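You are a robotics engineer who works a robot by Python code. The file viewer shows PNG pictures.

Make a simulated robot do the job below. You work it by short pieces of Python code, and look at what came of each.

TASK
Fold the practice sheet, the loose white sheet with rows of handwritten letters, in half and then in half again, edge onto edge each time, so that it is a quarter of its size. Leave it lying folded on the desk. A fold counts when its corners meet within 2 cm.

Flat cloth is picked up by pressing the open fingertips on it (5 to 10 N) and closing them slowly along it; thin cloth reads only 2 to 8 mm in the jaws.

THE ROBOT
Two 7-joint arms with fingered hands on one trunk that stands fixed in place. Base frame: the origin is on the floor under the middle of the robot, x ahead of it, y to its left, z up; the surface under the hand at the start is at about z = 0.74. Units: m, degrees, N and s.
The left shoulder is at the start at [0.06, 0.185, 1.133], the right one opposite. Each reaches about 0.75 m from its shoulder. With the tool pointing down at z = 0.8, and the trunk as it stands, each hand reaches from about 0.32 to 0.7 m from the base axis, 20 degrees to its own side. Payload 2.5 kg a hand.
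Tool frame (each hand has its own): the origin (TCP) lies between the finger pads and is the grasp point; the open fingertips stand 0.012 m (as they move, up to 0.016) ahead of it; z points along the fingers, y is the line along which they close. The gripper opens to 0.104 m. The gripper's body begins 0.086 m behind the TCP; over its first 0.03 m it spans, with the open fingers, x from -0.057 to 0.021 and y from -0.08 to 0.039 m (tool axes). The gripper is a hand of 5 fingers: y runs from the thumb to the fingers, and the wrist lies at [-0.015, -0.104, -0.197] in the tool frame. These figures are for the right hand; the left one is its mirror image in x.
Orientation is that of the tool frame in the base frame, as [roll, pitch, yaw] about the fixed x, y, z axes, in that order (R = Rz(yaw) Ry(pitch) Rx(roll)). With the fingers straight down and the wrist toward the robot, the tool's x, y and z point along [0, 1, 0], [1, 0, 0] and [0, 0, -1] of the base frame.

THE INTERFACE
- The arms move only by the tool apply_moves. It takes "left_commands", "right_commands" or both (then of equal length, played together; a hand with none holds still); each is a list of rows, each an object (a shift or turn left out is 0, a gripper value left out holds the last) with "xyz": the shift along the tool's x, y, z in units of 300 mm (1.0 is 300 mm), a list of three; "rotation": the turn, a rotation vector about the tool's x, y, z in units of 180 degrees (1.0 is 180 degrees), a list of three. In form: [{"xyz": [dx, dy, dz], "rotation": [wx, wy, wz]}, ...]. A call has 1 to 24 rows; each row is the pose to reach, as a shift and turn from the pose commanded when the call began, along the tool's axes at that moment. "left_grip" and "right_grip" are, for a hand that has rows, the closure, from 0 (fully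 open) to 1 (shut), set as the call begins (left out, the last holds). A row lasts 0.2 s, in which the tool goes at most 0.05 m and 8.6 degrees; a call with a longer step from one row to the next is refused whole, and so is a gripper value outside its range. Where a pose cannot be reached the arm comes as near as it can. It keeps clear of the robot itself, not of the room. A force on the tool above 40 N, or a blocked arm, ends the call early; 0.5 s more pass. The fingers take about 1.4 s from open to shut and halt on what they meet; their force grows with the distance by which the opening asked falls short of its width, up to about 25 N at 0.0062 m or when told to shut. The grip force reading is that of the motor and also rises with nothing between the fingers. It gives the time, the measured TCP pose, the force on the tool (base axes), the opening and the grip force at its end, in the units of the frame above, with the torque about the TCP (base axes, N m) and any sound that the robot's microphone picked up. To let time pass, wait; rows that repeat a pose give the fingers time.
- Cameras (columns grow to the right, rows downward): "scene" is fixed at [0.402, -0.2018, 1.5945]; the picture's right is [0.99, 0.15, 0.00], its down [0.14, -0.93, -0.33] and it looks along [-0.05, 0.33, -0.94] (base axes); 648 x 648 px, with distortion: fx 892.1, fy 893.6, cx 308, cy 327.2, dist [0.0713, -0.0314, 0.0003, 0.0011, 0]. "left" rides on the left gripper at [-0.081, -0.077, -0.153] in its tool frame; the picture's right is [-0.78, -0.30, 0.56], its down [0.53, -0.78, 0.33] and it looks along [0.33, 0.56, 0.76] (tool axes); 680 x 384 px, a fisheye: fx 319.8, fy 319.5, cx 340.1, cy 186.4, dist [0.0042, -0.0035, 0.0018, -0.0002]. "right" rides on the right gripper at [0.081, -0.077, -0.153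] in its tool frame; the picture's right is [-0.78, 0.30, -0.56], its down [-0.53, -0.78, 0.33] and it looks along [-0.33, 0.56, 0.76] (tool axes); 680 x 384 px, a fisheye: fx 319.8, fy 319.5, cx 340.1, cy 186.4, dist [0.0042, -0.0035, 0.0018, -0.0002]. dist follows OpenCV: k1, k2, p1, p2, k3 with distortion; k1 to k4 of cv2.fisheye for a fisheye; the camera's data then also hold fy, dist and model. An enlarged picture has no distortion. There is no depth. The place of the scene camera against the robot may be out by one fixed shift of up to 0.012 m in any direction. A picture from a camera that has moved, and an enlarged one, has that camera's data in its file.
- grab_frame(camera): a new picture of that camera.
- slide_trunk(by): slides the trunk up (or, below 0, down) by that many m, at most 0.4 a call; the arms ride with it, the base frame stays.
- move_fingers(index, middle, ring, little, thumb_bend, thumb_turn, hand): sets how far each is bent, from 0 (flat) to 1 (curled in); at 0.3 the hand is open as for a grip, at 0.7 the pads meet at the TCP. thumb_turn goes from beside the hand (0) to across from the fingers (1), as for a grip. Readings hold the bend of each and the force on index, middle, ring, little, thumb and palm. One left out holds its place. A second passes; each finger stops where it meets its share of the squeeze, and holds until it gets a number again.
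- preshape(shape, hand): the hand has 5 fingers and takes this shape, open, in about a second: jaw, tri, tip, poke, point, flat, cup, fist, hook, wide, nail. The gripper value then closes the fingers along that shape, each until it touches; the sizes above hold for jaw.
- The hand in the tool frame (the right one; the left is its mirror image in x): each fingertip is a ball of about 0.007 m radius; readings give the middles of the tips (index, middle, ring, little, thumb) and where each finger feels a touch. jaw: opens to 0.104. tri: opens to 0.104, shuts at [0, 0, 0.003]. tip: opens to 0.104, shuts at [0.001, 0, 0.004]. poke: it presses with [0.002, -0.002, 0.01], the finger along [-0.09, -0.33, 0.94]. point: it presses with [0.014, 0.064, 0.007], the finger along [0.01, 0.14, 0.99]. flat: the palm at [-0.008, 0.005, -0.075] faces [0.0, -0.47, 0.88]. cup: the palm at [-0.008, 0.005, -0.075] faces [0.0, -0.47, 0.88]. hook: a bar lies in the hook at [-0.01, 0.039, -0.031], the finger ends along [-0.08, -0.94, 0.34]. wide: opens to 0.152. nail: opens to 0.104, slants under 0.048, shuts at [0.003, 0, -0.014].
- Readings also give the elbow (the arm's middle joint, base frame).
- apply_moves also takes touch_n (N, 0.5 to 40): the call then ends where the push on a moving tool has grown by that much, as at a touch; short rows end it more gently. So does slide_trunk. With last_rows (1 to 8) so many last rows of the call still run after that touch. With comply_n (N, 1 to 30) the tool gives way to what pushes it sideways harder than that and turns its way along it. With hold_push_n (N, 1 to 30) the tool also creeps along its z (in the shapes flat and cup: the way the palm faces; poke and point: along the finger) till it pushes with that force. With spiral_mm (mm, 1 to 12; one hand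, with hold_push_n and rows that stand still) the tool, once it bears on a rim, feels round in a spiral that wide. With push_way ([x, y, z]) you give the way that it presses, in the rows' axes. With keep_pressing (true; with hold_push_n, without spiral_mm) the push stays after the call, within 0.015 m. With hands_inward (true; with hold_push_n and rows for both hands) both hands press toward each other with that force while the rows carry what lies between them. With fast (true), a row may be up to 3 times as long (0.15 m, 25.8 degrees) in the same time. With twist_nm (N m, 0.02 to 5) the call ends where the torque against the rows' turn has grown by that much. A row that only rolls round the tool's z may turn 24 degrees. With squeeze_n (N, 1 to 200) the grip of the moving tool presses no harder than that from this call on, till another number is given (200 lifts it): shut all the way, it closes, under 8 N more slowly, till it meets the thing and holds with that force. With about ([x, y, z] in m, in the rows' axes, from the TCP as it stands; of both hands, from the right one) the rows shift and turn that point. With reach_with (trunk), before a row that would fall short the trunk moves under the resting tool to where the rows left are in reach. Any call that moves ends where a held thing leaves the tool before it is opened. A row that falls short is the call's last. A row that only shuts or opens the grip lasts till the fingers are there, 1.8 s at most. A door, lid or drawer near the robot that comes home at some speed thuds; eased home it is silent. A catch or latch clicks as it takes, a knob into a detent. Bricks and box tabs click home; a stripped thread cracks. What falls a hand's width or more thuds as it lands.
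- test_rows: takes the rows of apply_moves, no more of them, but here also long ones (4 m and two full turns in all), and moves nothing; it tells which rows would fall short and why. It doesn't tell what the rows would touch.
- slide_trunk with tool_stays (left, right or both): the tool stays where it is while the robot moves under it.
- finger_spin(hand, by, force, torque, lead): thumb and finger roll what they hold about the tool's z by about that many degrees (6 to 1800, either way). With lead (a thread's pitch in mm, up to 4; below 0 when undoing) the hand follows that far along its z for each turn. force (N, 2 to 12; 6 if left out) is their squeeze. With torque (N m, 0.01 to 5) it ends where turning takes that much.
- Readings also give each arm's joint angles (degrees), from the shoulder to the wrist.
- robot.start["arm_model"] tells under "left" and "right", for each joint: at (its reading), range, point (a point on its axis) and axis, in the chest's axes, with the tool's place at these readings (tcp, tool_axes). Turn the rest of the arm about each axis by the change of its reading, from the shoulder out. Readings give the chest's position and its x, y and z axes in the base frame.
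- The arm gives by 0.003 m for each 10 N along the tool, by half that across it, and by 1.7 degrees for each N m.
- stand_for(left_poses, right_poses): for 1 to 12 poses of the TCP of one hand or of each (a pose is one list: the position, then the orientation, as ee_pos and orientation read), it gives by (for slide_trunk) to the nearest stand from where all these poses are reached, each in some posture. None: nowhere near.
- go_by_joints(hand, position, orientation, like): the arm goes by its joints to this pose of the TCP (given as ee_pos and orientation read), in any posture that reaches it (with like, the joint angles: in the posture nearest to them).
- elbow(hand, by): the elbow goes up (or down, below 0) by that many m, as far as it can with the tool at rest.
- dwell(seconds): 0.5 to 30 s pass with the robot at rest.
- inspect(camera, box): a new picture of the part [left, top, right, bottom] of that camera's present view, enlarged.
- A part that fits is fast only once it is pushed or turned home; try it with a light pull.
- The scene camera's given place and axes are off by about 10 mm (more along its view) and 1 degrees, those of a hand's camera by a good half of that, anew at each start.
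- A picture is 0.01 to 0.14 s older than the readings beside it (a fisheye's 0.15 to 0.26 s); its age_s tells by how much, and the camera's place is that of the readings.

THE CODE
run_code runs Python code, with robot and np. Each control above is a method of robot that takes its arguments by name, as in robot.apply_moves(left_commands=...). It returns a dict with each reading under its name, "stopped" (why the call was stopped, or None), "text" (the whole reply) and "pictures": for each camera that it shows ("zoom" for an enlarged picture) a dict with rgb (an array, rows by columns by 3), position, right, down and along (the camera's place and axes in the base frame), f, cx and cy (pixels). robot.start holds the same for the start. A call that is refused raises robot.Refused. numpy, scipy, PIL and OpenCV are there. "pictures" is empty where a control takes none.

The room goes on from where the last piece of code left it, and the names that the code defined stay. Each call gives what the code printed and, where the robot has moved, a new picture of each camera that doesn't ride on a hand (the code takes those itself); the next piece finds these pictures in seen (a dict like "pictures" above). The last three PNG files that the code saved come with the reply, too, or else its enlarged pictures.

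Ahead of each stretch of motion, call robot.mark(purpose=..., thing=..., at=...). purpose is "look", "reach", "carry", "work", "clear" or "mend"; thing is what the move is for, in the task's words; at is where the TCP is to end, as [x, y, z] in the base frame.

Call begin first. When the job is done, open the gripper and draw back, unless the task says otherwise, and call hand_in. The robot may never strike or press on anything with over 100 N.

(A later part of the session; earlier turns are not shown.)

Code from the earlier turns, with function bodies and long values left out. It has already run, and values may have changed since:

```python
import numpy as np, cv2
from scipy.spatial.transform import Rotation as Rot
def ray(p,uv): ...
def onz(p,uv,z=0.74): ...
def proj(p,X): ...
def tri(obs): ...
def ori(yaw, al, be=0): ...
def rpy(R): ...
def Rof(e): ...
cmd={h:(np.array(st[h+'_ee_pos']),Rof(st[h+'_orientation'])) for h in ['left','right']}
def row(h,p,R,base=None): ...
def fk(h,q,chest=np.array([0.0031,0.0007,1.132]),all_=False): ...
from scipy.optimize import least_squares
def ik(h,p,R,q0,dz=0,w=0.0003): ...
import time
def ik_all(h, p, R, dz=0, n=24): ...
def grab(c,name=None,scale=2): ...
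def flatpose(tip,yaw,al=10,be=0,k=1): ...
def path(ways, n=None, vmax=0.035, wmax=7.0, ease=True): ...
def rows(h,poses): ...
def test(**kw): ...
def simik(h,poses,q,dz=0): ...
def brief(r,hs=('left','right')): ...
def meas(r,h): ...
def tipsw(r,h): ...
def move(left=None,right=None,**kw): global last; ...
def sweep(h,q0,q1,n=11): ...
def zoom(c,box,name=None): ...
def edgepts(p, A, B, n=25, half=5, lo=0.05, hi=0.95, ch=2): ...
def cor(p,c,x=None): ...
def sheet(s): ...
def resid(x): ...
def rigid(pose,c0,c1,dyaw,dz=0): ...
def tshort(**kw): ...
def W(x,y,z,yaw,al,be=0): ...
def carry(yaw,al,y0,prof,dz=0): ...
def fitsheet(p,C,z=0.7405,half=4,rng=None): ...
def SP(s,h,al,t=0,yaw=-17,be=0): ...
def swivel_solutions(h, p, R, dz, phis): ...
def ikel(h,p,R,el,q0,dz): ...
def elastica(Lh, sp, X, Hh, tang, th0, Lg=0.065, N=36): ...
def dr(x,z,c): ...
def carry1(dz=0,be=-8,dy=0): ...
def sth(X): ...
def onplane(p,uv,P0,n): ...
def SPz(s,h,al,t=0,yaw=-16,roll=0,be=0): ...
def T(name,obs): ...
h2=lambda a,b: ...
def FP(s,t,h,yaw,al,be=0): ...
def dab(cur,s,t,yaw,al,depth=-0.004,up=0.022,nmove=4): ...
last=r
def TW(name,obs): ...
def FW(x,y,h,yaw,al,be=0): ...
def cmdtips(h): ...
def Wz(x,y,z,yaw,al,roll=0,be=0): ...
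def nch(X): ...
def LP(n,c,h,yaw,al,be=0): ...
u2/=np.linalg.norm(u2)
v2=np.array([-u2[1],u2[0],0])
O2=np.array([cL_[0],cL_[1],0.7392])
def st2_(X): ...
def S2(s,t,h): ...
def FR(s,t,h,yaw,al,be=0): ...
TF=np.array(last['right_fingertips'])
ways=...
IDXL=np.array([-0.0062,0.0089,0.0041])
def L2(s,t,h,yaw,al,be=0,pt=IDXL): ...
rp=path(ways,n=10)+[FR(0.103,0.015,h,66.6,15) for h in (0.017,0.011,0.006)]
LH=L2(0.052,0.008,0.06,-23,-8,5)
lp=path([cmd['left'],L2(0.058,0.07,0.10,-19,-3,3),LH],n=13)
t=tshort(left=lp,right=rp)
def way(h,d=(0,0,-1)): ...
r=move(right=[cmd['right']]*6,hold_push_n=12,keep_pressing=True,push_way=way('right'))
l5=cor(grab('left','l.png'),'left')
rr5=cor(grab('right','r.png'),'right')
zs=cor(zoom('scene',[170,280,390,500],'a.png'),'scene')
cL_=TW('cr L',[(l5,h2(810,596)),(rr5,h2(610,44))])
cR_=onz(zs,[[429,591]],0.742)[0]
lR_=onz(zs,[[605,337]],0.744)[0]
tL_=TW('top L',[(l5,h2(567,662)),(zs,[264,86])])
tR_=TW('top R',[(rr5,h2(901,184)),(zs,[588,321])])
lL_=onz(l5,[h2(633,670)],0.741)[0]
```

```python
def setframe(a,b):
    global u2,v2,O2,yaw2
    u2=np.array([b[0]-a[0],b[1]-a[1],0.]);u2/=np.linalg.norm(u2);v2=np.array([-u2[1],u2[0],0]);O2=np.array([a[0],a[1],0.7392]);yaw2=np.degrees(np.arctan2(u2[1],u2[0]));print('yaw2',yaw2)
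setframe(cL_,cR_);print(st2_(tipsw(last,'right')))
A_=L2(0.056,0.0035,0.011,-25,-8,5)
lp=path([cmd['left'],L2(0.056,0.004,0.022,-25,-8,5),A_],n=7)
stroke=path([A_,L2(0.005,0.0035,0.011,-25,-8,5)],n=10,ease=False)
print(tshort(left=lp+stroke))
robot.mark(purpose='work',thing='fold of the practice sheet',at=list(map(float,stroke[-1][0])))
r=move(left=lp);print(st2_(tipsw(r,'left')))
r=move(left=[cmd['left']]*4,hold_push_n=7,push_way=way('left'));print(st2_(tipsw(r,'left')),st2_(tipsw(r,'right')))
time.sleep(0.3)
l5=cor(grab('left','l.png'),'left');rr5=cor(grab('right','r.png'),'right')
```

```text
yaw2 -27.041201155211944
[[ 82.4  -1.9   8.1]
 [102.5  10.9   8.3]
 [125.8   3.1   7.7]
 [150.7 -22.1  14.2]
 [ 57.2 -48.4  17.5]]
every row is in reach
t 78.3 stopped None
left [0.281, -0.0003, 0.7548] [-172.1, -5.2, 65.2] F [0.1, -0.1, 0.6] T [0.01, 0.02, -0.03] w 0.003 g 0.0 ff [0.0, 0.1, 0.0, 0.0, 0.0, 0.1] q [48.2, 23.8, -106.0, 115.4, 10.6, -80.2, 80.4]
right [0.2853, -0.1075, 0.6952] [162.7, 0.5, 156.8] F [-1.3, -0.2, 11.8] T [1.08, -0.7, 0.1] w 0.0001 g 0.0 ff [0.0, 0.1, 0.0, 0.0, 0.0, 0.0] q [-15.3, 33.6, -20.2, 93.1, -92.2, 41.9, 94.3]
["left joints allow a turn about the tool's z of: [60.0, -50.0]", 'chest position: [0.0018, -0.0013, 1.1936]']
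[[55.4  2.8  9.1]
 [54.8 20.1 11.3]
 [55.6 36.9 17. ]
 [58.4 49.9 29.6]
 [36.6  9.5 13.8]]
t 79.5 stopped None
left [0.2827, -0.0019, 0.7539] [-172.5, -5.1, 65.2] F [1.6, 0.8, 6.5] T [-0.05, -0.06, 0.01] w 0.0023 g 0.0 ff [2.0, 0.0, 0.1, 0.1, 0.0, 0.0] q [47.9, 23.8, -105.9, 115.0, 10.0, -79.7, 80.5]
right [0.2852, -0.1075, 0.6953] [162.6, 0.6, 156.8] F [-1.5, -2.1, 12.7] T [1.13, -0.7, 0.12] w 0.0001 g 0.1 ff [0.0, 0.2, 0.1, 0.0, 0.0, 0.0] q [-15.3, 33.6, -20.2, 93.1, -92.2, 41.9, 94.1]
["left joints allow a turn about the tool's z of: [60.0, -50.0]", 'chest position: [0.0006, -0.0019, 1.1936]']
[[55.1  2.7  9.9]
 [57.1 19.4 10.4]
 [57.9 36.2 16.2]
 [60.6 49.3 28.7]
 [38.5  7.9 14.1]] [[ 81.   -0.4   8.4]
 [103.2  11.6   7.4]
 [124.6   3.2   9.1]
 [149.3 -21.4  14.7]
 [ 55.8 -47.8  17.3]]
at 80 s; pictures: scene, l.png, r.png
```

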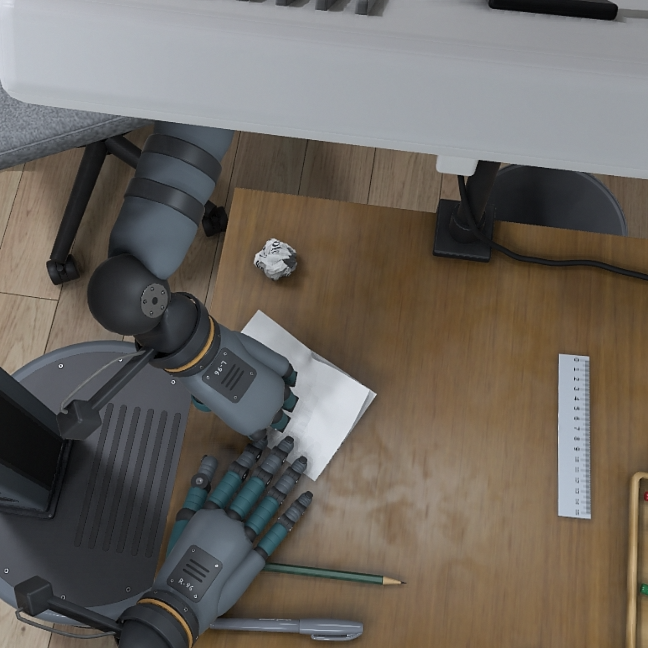

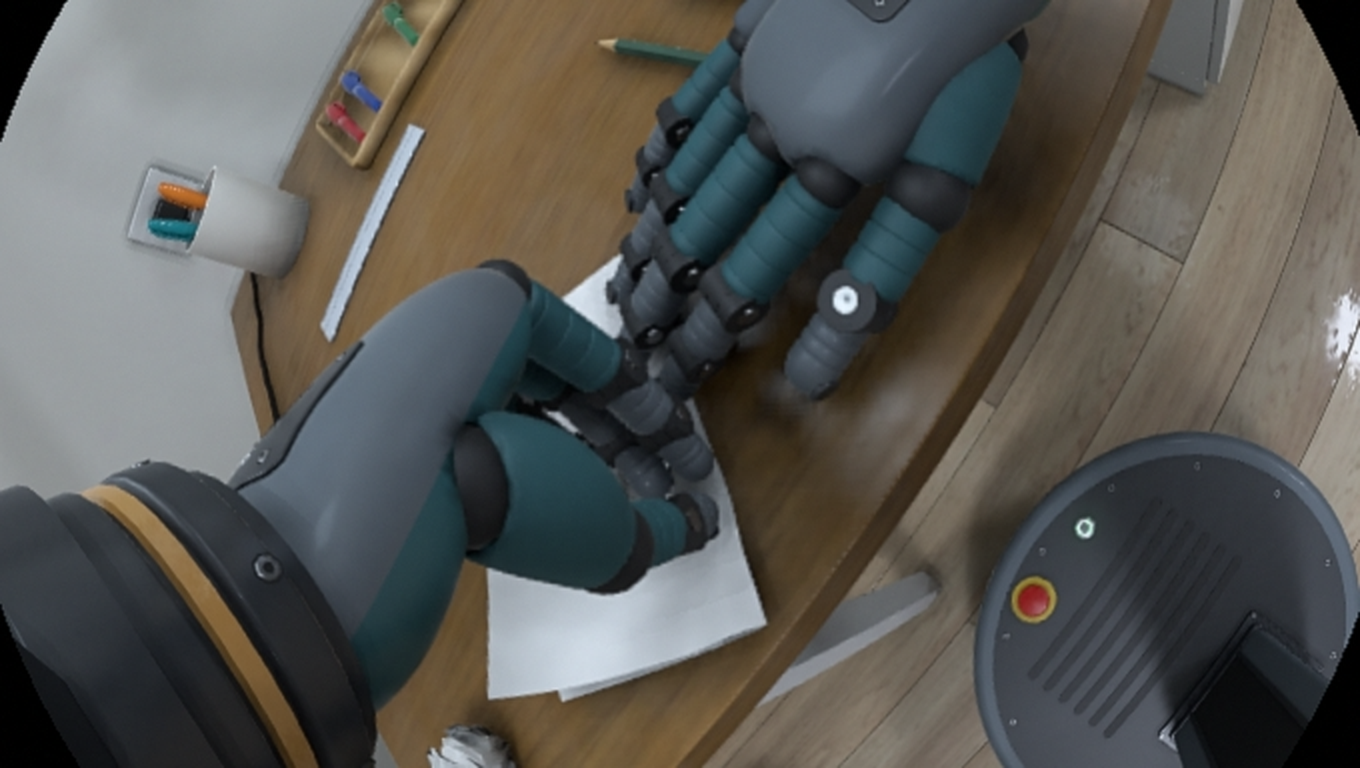

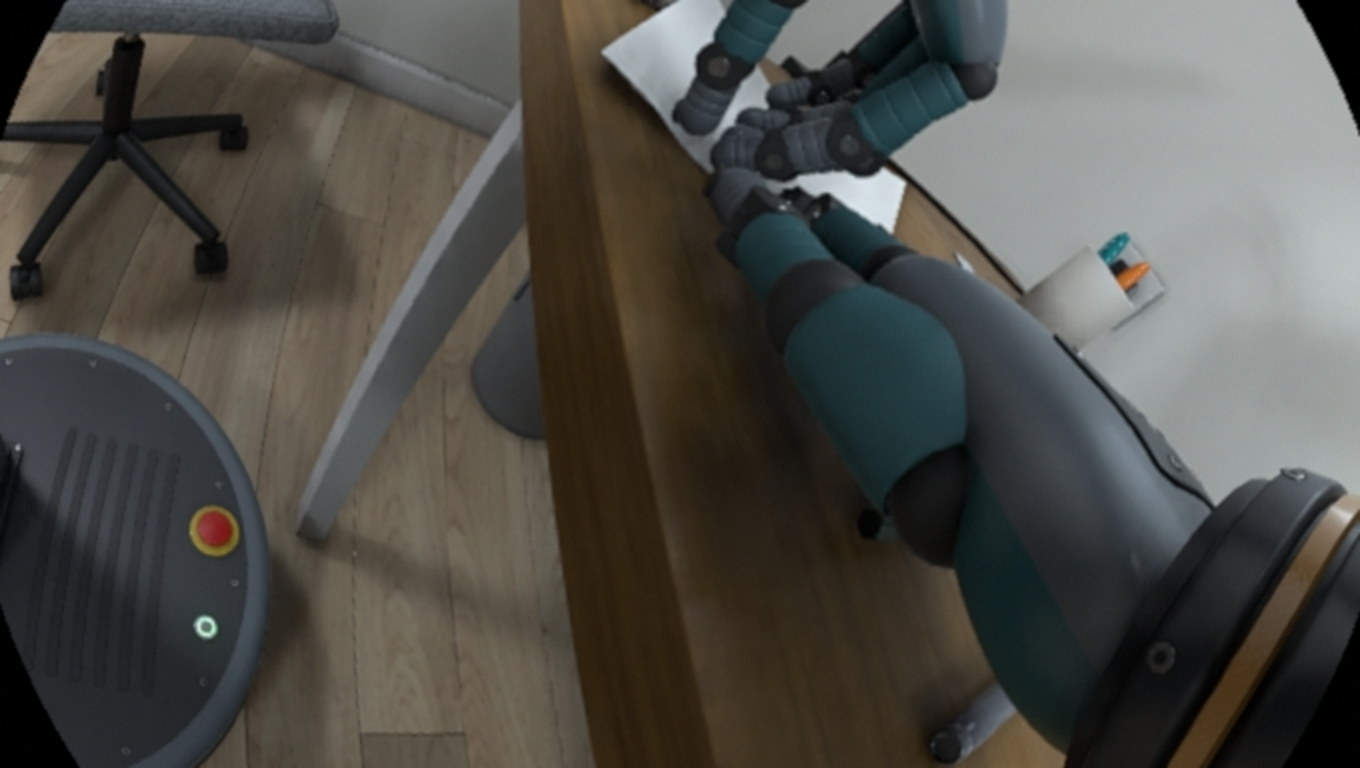

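```python
print([l for l in last['text'].split('\n') if 'touch' in l]);print(st2_(cmdtips('left')))
p0,Rc=cmd['left']
stroke=[(p0-u2*d+v2*0.001*d/0.05,Rc) for d in np.linspace(0.005,0.05,10)]
robot.mark(purpose='work',thing='fold of the practice sheet',at=list(map(float,stroke[-1][0])))
r=move(left=stroke,hold_push_n=5,push_way=way('left'));print(st2_(tipsw(r,'left')),st2_(tipsw(r,'right')))
time.sleep(0.3)
l5=cor(grab('left','l.png'),'left');rr5=cor(grab('right','r.png'),'right');zs=cor(zoom('scene',[170,280,390,500],'a.png'),'scene')
```

```text
['left_touch: [[-0.0103, 0.0079, 0.0118], -, -, -, -]']
[[52.8  3.   4.8]
 [54.  20.5  6.8]
 [55.6 37.  11.8]
 [58.2 49.6 24.8]
 [36.6  8.3  8.8]]
t 82.0 stopped None
left [0.2424, 0.0206, 0.7562] [-173.0, -4.9, 65.4] F [3.6, -1.0, 8.4] T [-0.13, -0.16, 0.06] w 0.0028 g 0.2 ff [2.8, 0.1, 0.0, 0.1, 0.0, 0.0] q [43.6, 28.3, -109.5, 123.0, 2.0, -84.2, 83.5]
right [0.2862, -0.1085, 0.6972] [162.6, 0.5, 156.9] F [-1.7, 1.2, 13.1] T [1.08, -0.69, 0.15] w 0.0001 g 0.0 ff [0.0, 0.0, 0.0, 0.0, 0.1, 0.0] q [-15.3, 33.6, -20.2, 93.3, -92.2, 42.0, 94.3]
["left joints allow a turn about the tool's z of: [70.0, -70.0]", 'chest position: [0.0009, -0.0019, 1.1936]']
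[[15.9  4.7  9.3]
 [10.9 21.2 12.7]
 [11.7 38.  18.4]
 [14.2 51.1 31. ]
 [-7.6  9.6 16.3]] [[ 82.3  -0.9  10.3]
 [103.1  10.    9.2]
 [125.8   2.8  10.9]
 [150.6 -21.7  16.5]
 [ 57.2 -48.3  19.3]]
at 82 s; pictures: scene, l.png, r.png, a.png
```

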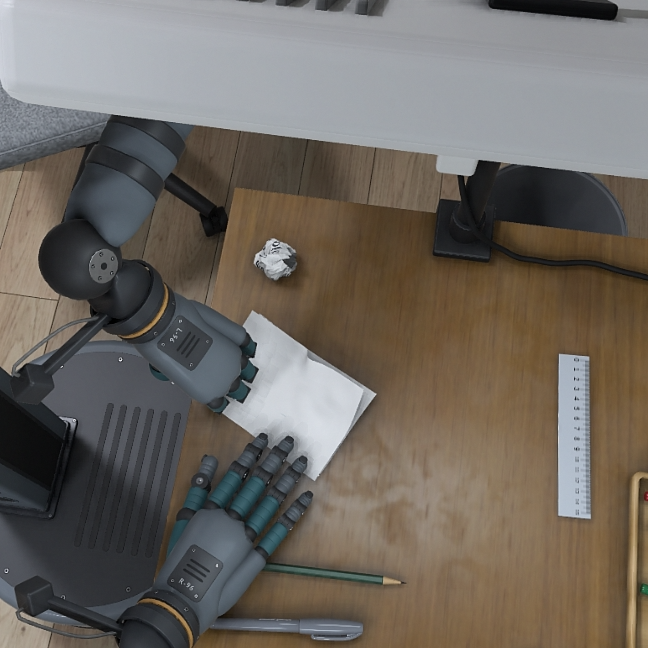

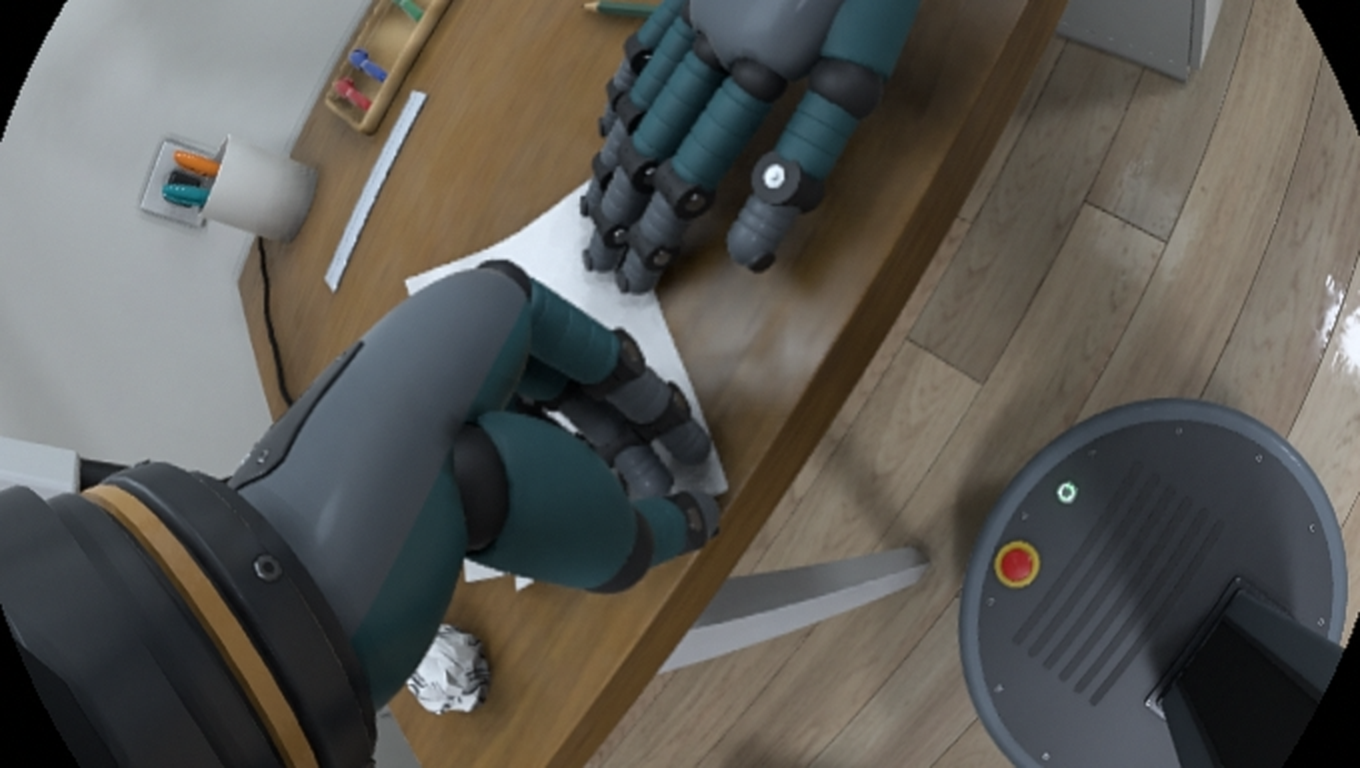

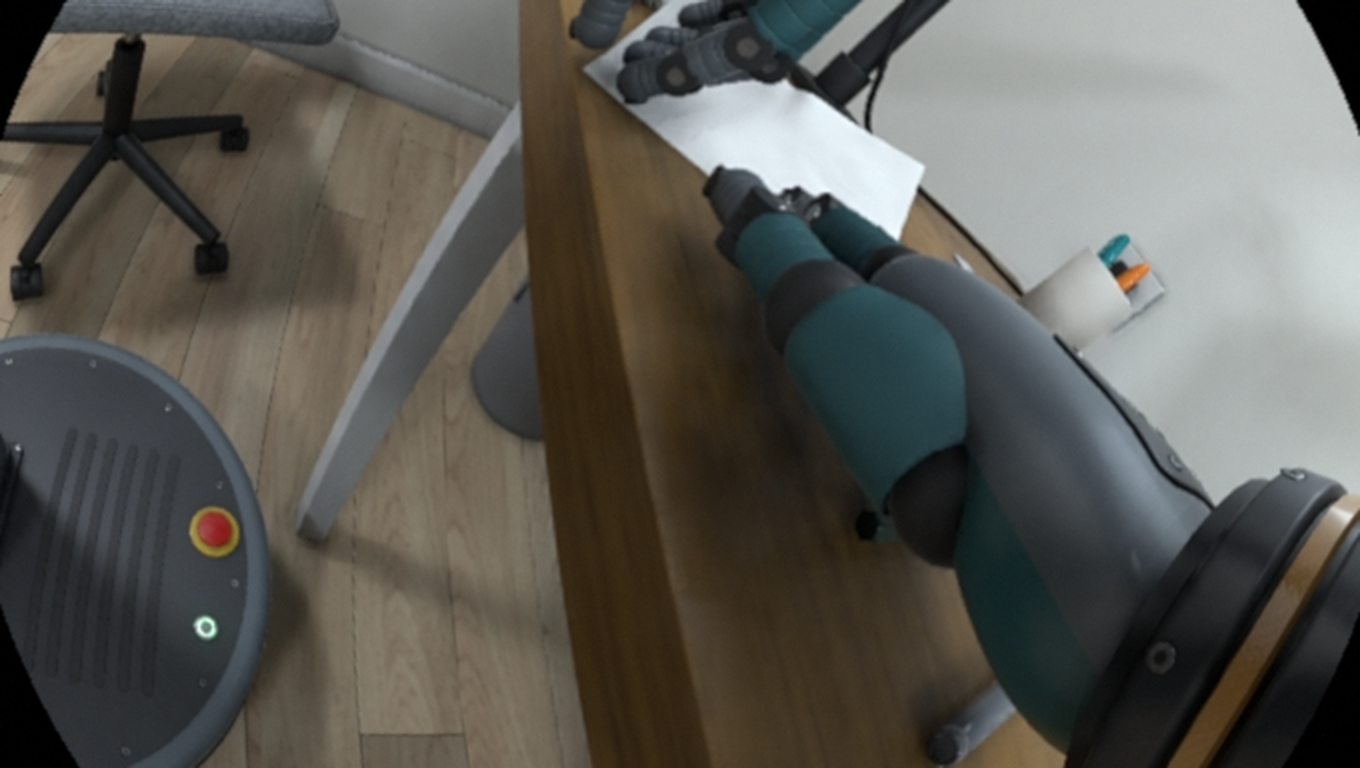

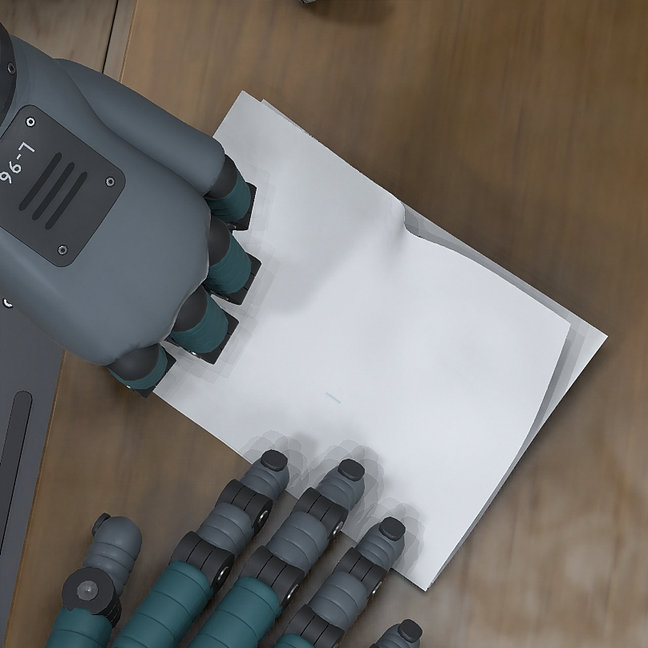

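```python
print(st2_(cmdtips('right')),st2_(tipsw(last,'right')))
def synccmd(h):
    # recover the commanded pose: measured orientation corrected by the tips that test_rows reports
    T_=np.array(last[h+'_fingertips']);X=cmdtips(h);P,R=meas(last,h)
    def f(x): return np.r_[((P+x[:3]+T_@(Rot.from_rotvec(x[3:]).as_matrix()@R).T)-X).ravel()/0.0008,x[3:]/0.03]
    x=least_squares(f,np.zeros(6)).x
    return P+x[:3],Rot.from_rotvec(x[3:]).as_matrix()@R
c_r=synccmd('right');print(c_r[0],rpy(c_r[1]),meas(last,'right')[0],rpy(meas(last,'right')[1]),rp[-1][0],rpy(rp[-1][1]))
c_l=synccmd('left');print(c_l[0],rpy(c_l[1]),meas(last,'left')[0],rpy(meas(last,'left')[1]),stroke[-1][0],rpy(stroke[-1][1]),rpy(A_[1]))
print(st2_(onz(zs,[[426,591],[607,337],[152,392]],0.742)),st2_(onz(l5,[h2(728,491)],0.742)),st2_(onz(rr5,[h2(583,69)],0.742)))
```

```text
[[ 81.4  -2.6  -1.2]
 [103.2   9.7  -4.2]
 [125.2   1.8  -1.2]
 [150.  -22.6   4.8]
 [ 56.3 -47.9   9.8]] [[ 82.3  -0.9  10.3]
 [103.1  10.    9.2]
 [125.8   2.8  10.9]
 [150.6 -21.7  16.5]
 [ 57.2 -48.3  19.3]]
[ 0.2834 -0.1101  0.6884] [164.7008  -0.2771 156.4663] [ 0.2862 -0.1085  0.6972] [162.6   0.5 156.9] [ 0.2846 -0.1103  0.6977] [165.    0.  156.6]
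[0.2367 0.0235 0.7508] [-174.082    -4.6348   65.0536] [0.2424 0.0206 0.7562] [-173.    -4.9   65.4] [0.2386 0.0217 0.7539] [-172.5   -5.1   65.2] [-172.   -5.   65.]
[[146.   -0.6   2.8]
 [145.2 104.8   2.8]
 [ 32.1  -0.1   2.8]] [[-3.   0.4  2.8]] [[-2.5  1.6  2.8]]
at 82 s; pictures: scene
```

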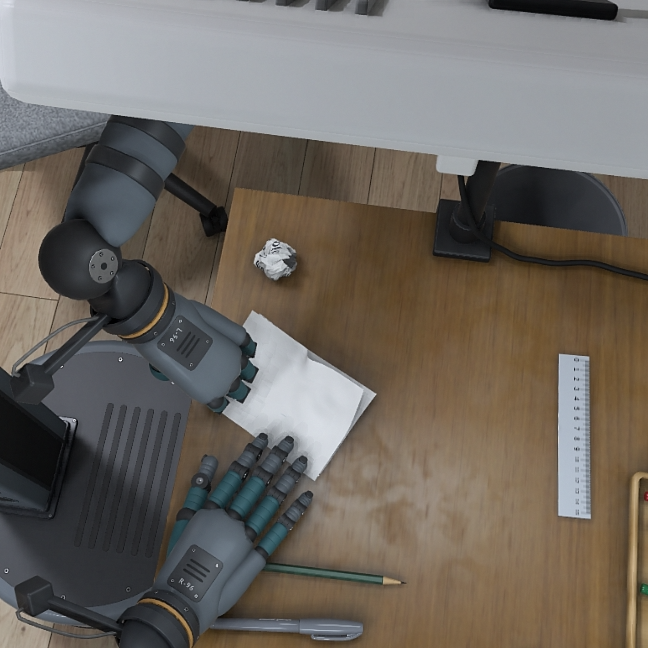

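```python
def syncpos(h,R):
    T_=np.array(last[h+'_fingertips']);X=cmdtips(h);cmd[h]=((X-T_@R.T).mean(0),R);return cmd[h]
def push(h,poses,n,**kw):
    r=move(**{h:poses},hold_push_n=n,push_way=way(h),**kw);syncpos(h,poses[-1][1]);return r
print(syncpos('right',rp[-1][1])[0],syncpos('left',A_[1])[0])
cur=cmd['right'];print(st2_(cur[0]+TF@cur[1].T))
tp=st2_(cur[0]+cur[1]@TF[1])[0]/1000
rp=[FR(tp[0],tp[1],h,66.6,15) for h in (0.006,0.016)]+[FR(0.1025,0.014,0.024,65.5,15),FR(0.102,0.022,0.025,64,15),FR(0.1015,0.026,0.019,63,15),FR(0.1015,0.026,0.011,63,15),FR(0.1015,0.026,0.004,63,15),FR(0.1015,0.026,0.0,63,15),FR(0.1015,0.026,-0.001,63,15)]
print(tshort(right=rp))
robot.mark(purpose='reach',thing='middle line of the folded practice sheet',at=list(map(float,rp[-1][0])))
r=move(right=rp);cmd['right']=rp[-1];print(st2_(tipsw(r,'right')))
time.sleep(0.3)
l5=cor(grab('left','l.png'),'left');rr5=cor(grab('right','r.png'),'right');zs=cor(zoom('scene',[170,280,390,500],'a.png'),'scene')
```

```text
[ 0.2837 -0.1105  0.6888] [0.2367 0.0235 0.7509]
[[ 81.9  -2.5  -1.5]
 [103.8   9.5  -2.9]
 [126.    1.2  -2.3]
 [150.  -22.5   5.1]
 [ 56.5 -48.4   9.5]]
every row is in reach
t 84.4 stopped None
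left [0.2363, 0.0232, 0.7537] [-172.1, -5.1, 65.2] F [-2.3, 2.0, 8.9] T [-0.08, 0.02, -0.03] w 0.0015 g 0.1 ff [4.4, 0.0, 0.0, 0.0, 0.1, 0.0] q [43.4, 28.5, -109.7, 123.1, 2.6, -84.3, 83.3]
right [0.285, -0.0886, 0.6955] [163.7, 0.3, 152.9] F [-0.8, -1.2, 6.3] T [0.58, -0.33, -0.03] w 0.0001 g 0.1 ff [0.0, 0.0, 0.0, 0.0, 0.0, 0.1] q [-16.2, 31.9, -22.6, 96.1, -100.5, 36.7, 103.3]
["right joints allow a turn about the tool's z of: [50.0, -250.0]", 'chest position: [0.0018, -0.0004, 1.195]']
[[ 78.5  17.1   7.3]
 [101.5  30.5   9.9]
 [122.6  18.2   8.2]
 [145.1  -7.1  13.5]
 [ 50.  -27.   16.9]]
at 84 s; pictures: scene, l.png, r.png, a.png
```

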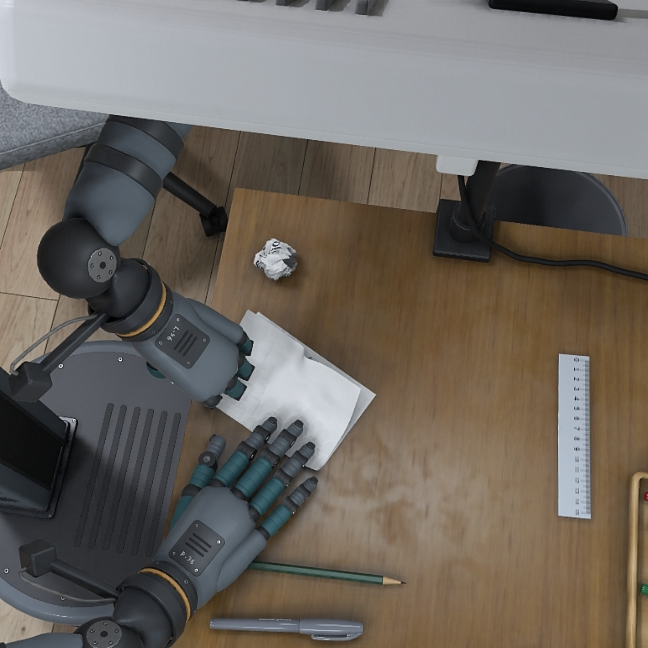

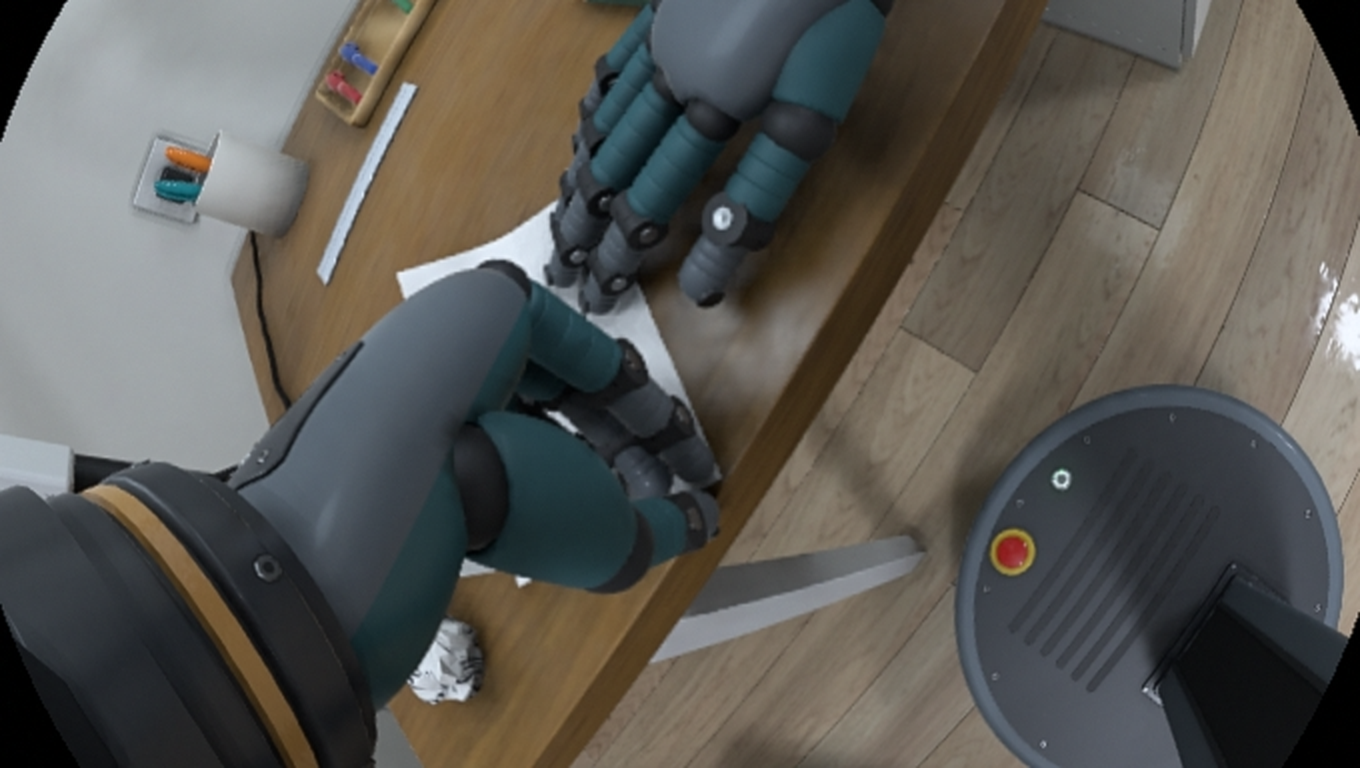

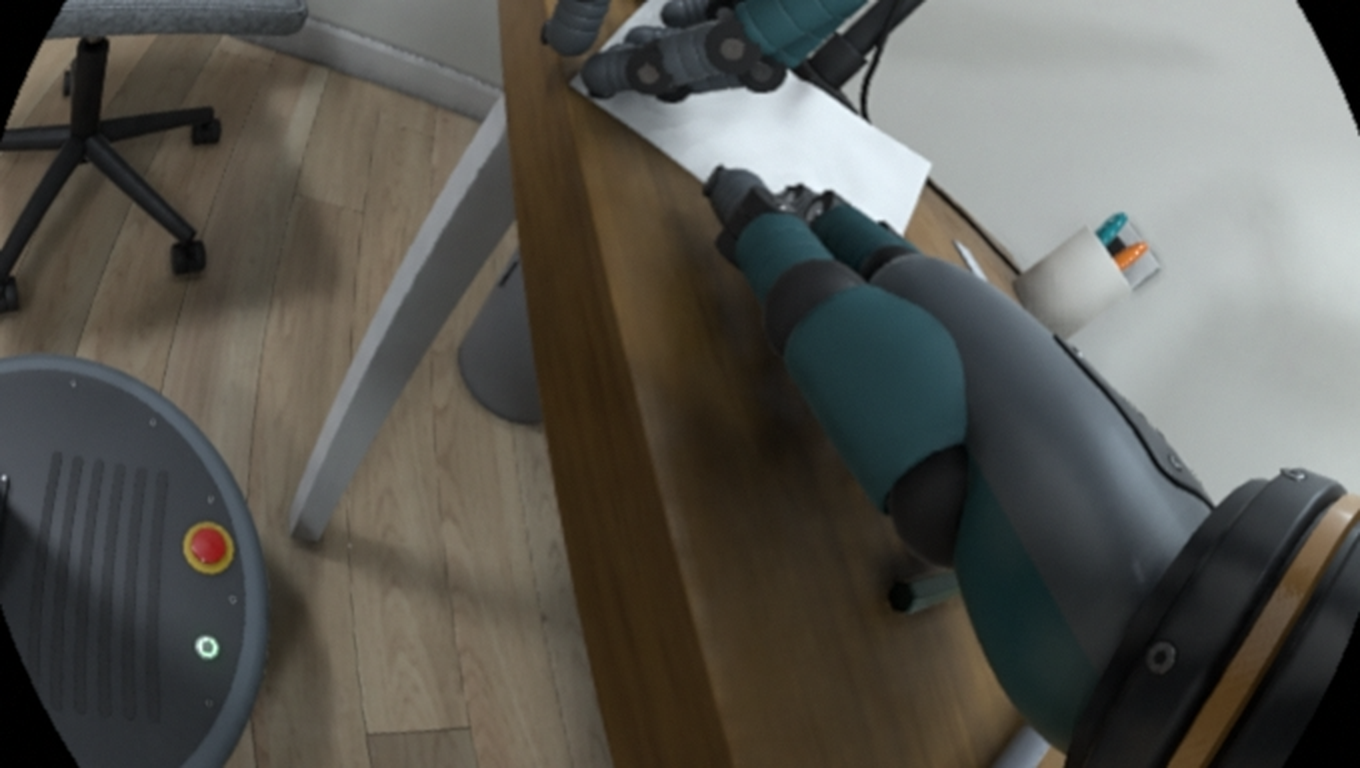

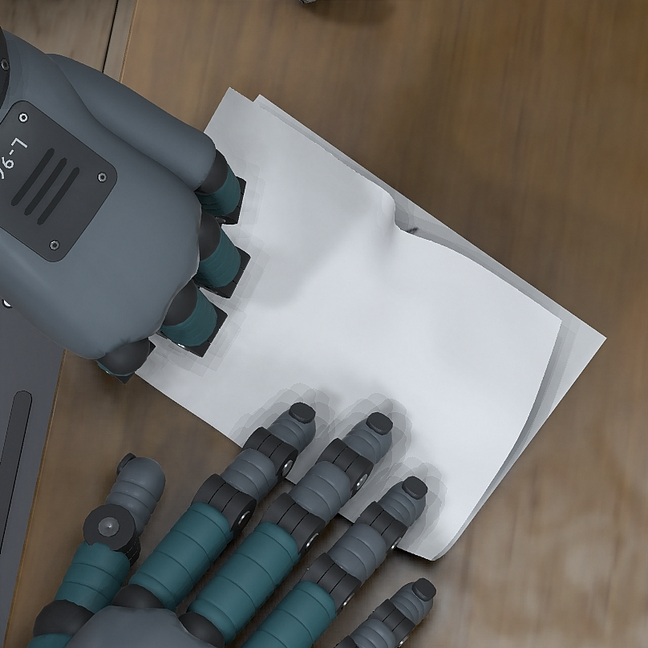

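```python
a=zoom('scene',[270,410,378,518],'a.png');b=zoom('left',[180,60,320,200],'b.png');c=zoom('right',[380,40,500,160],'c.png')
```

```text
at 84 s; pictures: a.png, b.png, c.png
```

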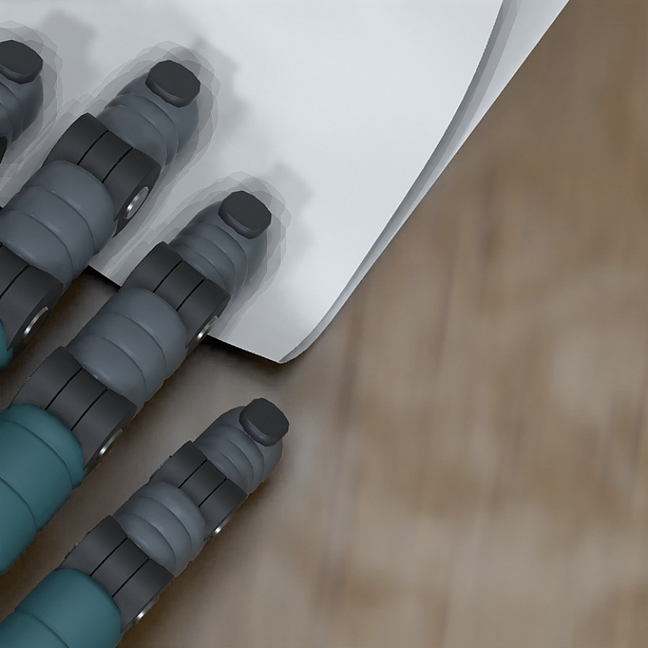

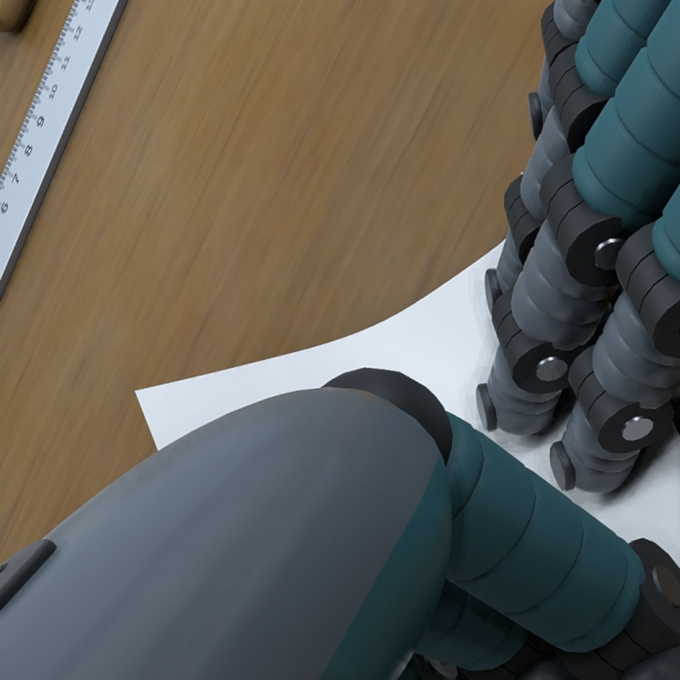

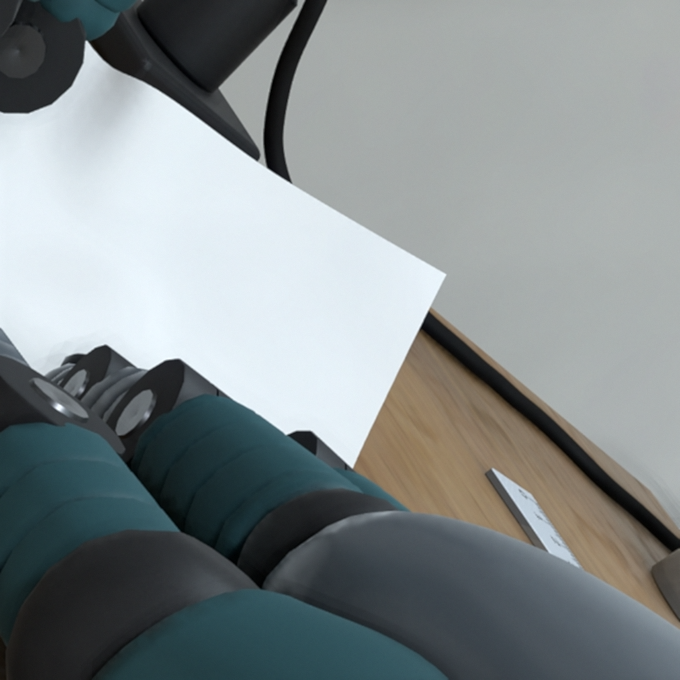

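```python
H0=cmd['right'];nm_now=S2(-0.003,0.052,0);NM=np.array([0.209,0.045]);YW=-20.
H1=rigid(H0,nm_now,NM,YW-yaw2,0.001)
uu=np.array([np.cos(np.radians(YW)),np.sin(np.radians(YW)),0]);vv=np.array([-uu[1],uu[0],0])
def Q(s,h,al,t=0,yaw=None,be=0,roll=0):
    return (np.array([NM[0],NM[1],0.7392])+uu*s+vv*t+[0,0,h],ori(YW if yaw is None else yaw,al,be)@Rot.from_euler('z',roll,degrees=True).as_matrix())
p0,Rc=cmd['left']
lw=[cmd['left'],(p0+[0,0,0.035],Rc),W(0.235,0.04,0.83,-24,15),Q(-0.012,0.075,48,0.004,-23)]
lp=path(lw[:2],n=3,ease=False)+path(lw[1:],n=11)
rp=[H0]*4+path([H0,H1],n=10)
print(tshort(left=lp,right=rp))
app=path([lp[-1],Q(-0.004,0.02,57,0,-21),Q(0.015,0.004,59)],n=3)
def arc(th,r=0.060,s0=0.074): return s0-r*np.cos(np.radians(th)),r*np.sin(np.radians(th))
for be,dy in [(0,0),(-6,-6),(6,6)]:
    cw=[Q(0.015,0.01,59)]+[Q(*arc(th),90-th if th>45 else 50,0,YW+dy*k,be*k) for th,k in [(35,0.6),(60,1),(90,0.5),(115,0),(140,0)]]
    cp=path(cw,n=7)
    print(be,tshort(left=lp+app+cp,right=rp+[rp[-1]]*10))
```

```text
every row is in reach
0 every row is in reach
-6 every row is in reach
6 every row is in reach
at 84 s; pictures: scene
```

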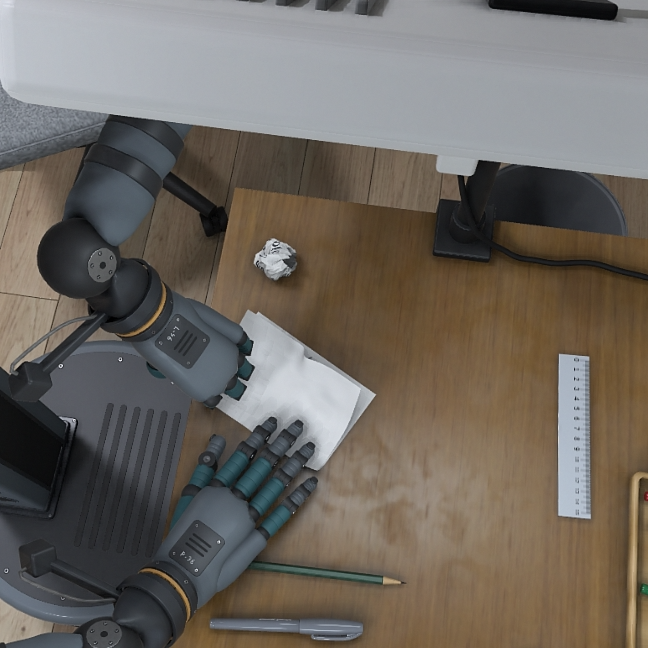

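```python
robot.mark(purpose='clear',thing='practice sheet',at=list(map(float,lp[2][0])))
r=move(left=lp[:3]);cmd['left']=lp[2]
robot.mark(purpose='work',thing='folded practice sheet',at=list(map(float,H1[0])))
r=move(left=lp[3:],right=rp[3:],left_grip=0.42);cmd['right']=H1
print(tipsw(r,'right'),tipsw(r,'left'),r['left_elbow'],r['right_elbow'])
time.sleep(0.3)
l5=cor(grab('left','l.png'),'left');rr5=cor(grab('right','r.png'),'right');zs=cor(zoom('scene',[130,280,350,500],'a.png'),'scene')
```

```text
t 86.3 stopped None
left [0.2375, 0.0246, 0.7845] [-172.0, -5.2, 65.2] F [0.6, -0.1, -0.3] T [-0.01, 0.0, -0.01] w 0.0027 g 0.1 ff [0.0, 0.0, 0.0, 0.0, 0.0, 0.1] q [45.2, 29.0, -107.0, 129.5, 5.8, -89.9, 81.6]
right [0.2848, -0.0885, 0.6964] [163.1, 0.4, 152.9] F [0.7, -0.4, 8.7] T [0.67, -0.43, -0.02] w 0.0001 g 0.1 ff [0.0, 0.0, 0.1, 0.1, 0.0, 0.0] q [-16.5, 31.9, -22.4, 96.3, -99.9, 36.6, 102.8]
["left joints allow a turn about the tool's z of: [70.0, -30.0]", 'chest position: [0.0013, -0.001, 1.1951]']
t 89.0 stopped None
left [0.1997, 0.0515, 0.8138] [131.8, -0.2, 67.0] F [0.6, -0.7, 0.0] T [-0.01, -0.01, -0.01] w 0.0625 g 0.1 ff [0.0, 0.1, 0.0, 0.1, 0.0, 0.0] q [15.7, 41.7, -122.4, 110.2, -91.3, -91.4, 113.2]
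right [0.2578, -0.1004, 0.698] [163.3, 0.4, 159.5] F [2.3, 0.0, 9.5] T [0.78, -0.23, -0.17] w 0.096 g 0.1 ff [0.0, 0.1, 0.0, 0.0, 0.1, 0.0] q [-18.7, 35.5, -21.9, 97.1, -93.4, 40.6, 94.5]
["left joints allow a turn about the tool's z of: [140.0, -150.0]", "right joints allow a turn about the tool's z of: [60.0, -240.0]", 'chest position: [0.0008, -0.0005, 1.1953]']
[[ 0.2764 -0.0172  0.7488]
 [ 0.301  -0.0147  0.7472]
 [ 0.3191 -0.0306  0.7498]
 [ 0.3303 -0.0625  0.7557]
 [ 0.2342 -0.048   0.7588]] [[0.2228 0.0353 0.839 ]
 [0.2293 0.0508 0.8385]
 [0.2346 0.0669 0.8417]
 [0.2326 0.0828 0.8525]
 [0.1794 0.0607 0.7829]] [0.1073, 0.3503, 0.9866] [0.005, -0.3376, 0.9741]
at 89 s; pictures: scene, l.png, r.png, a.png
```

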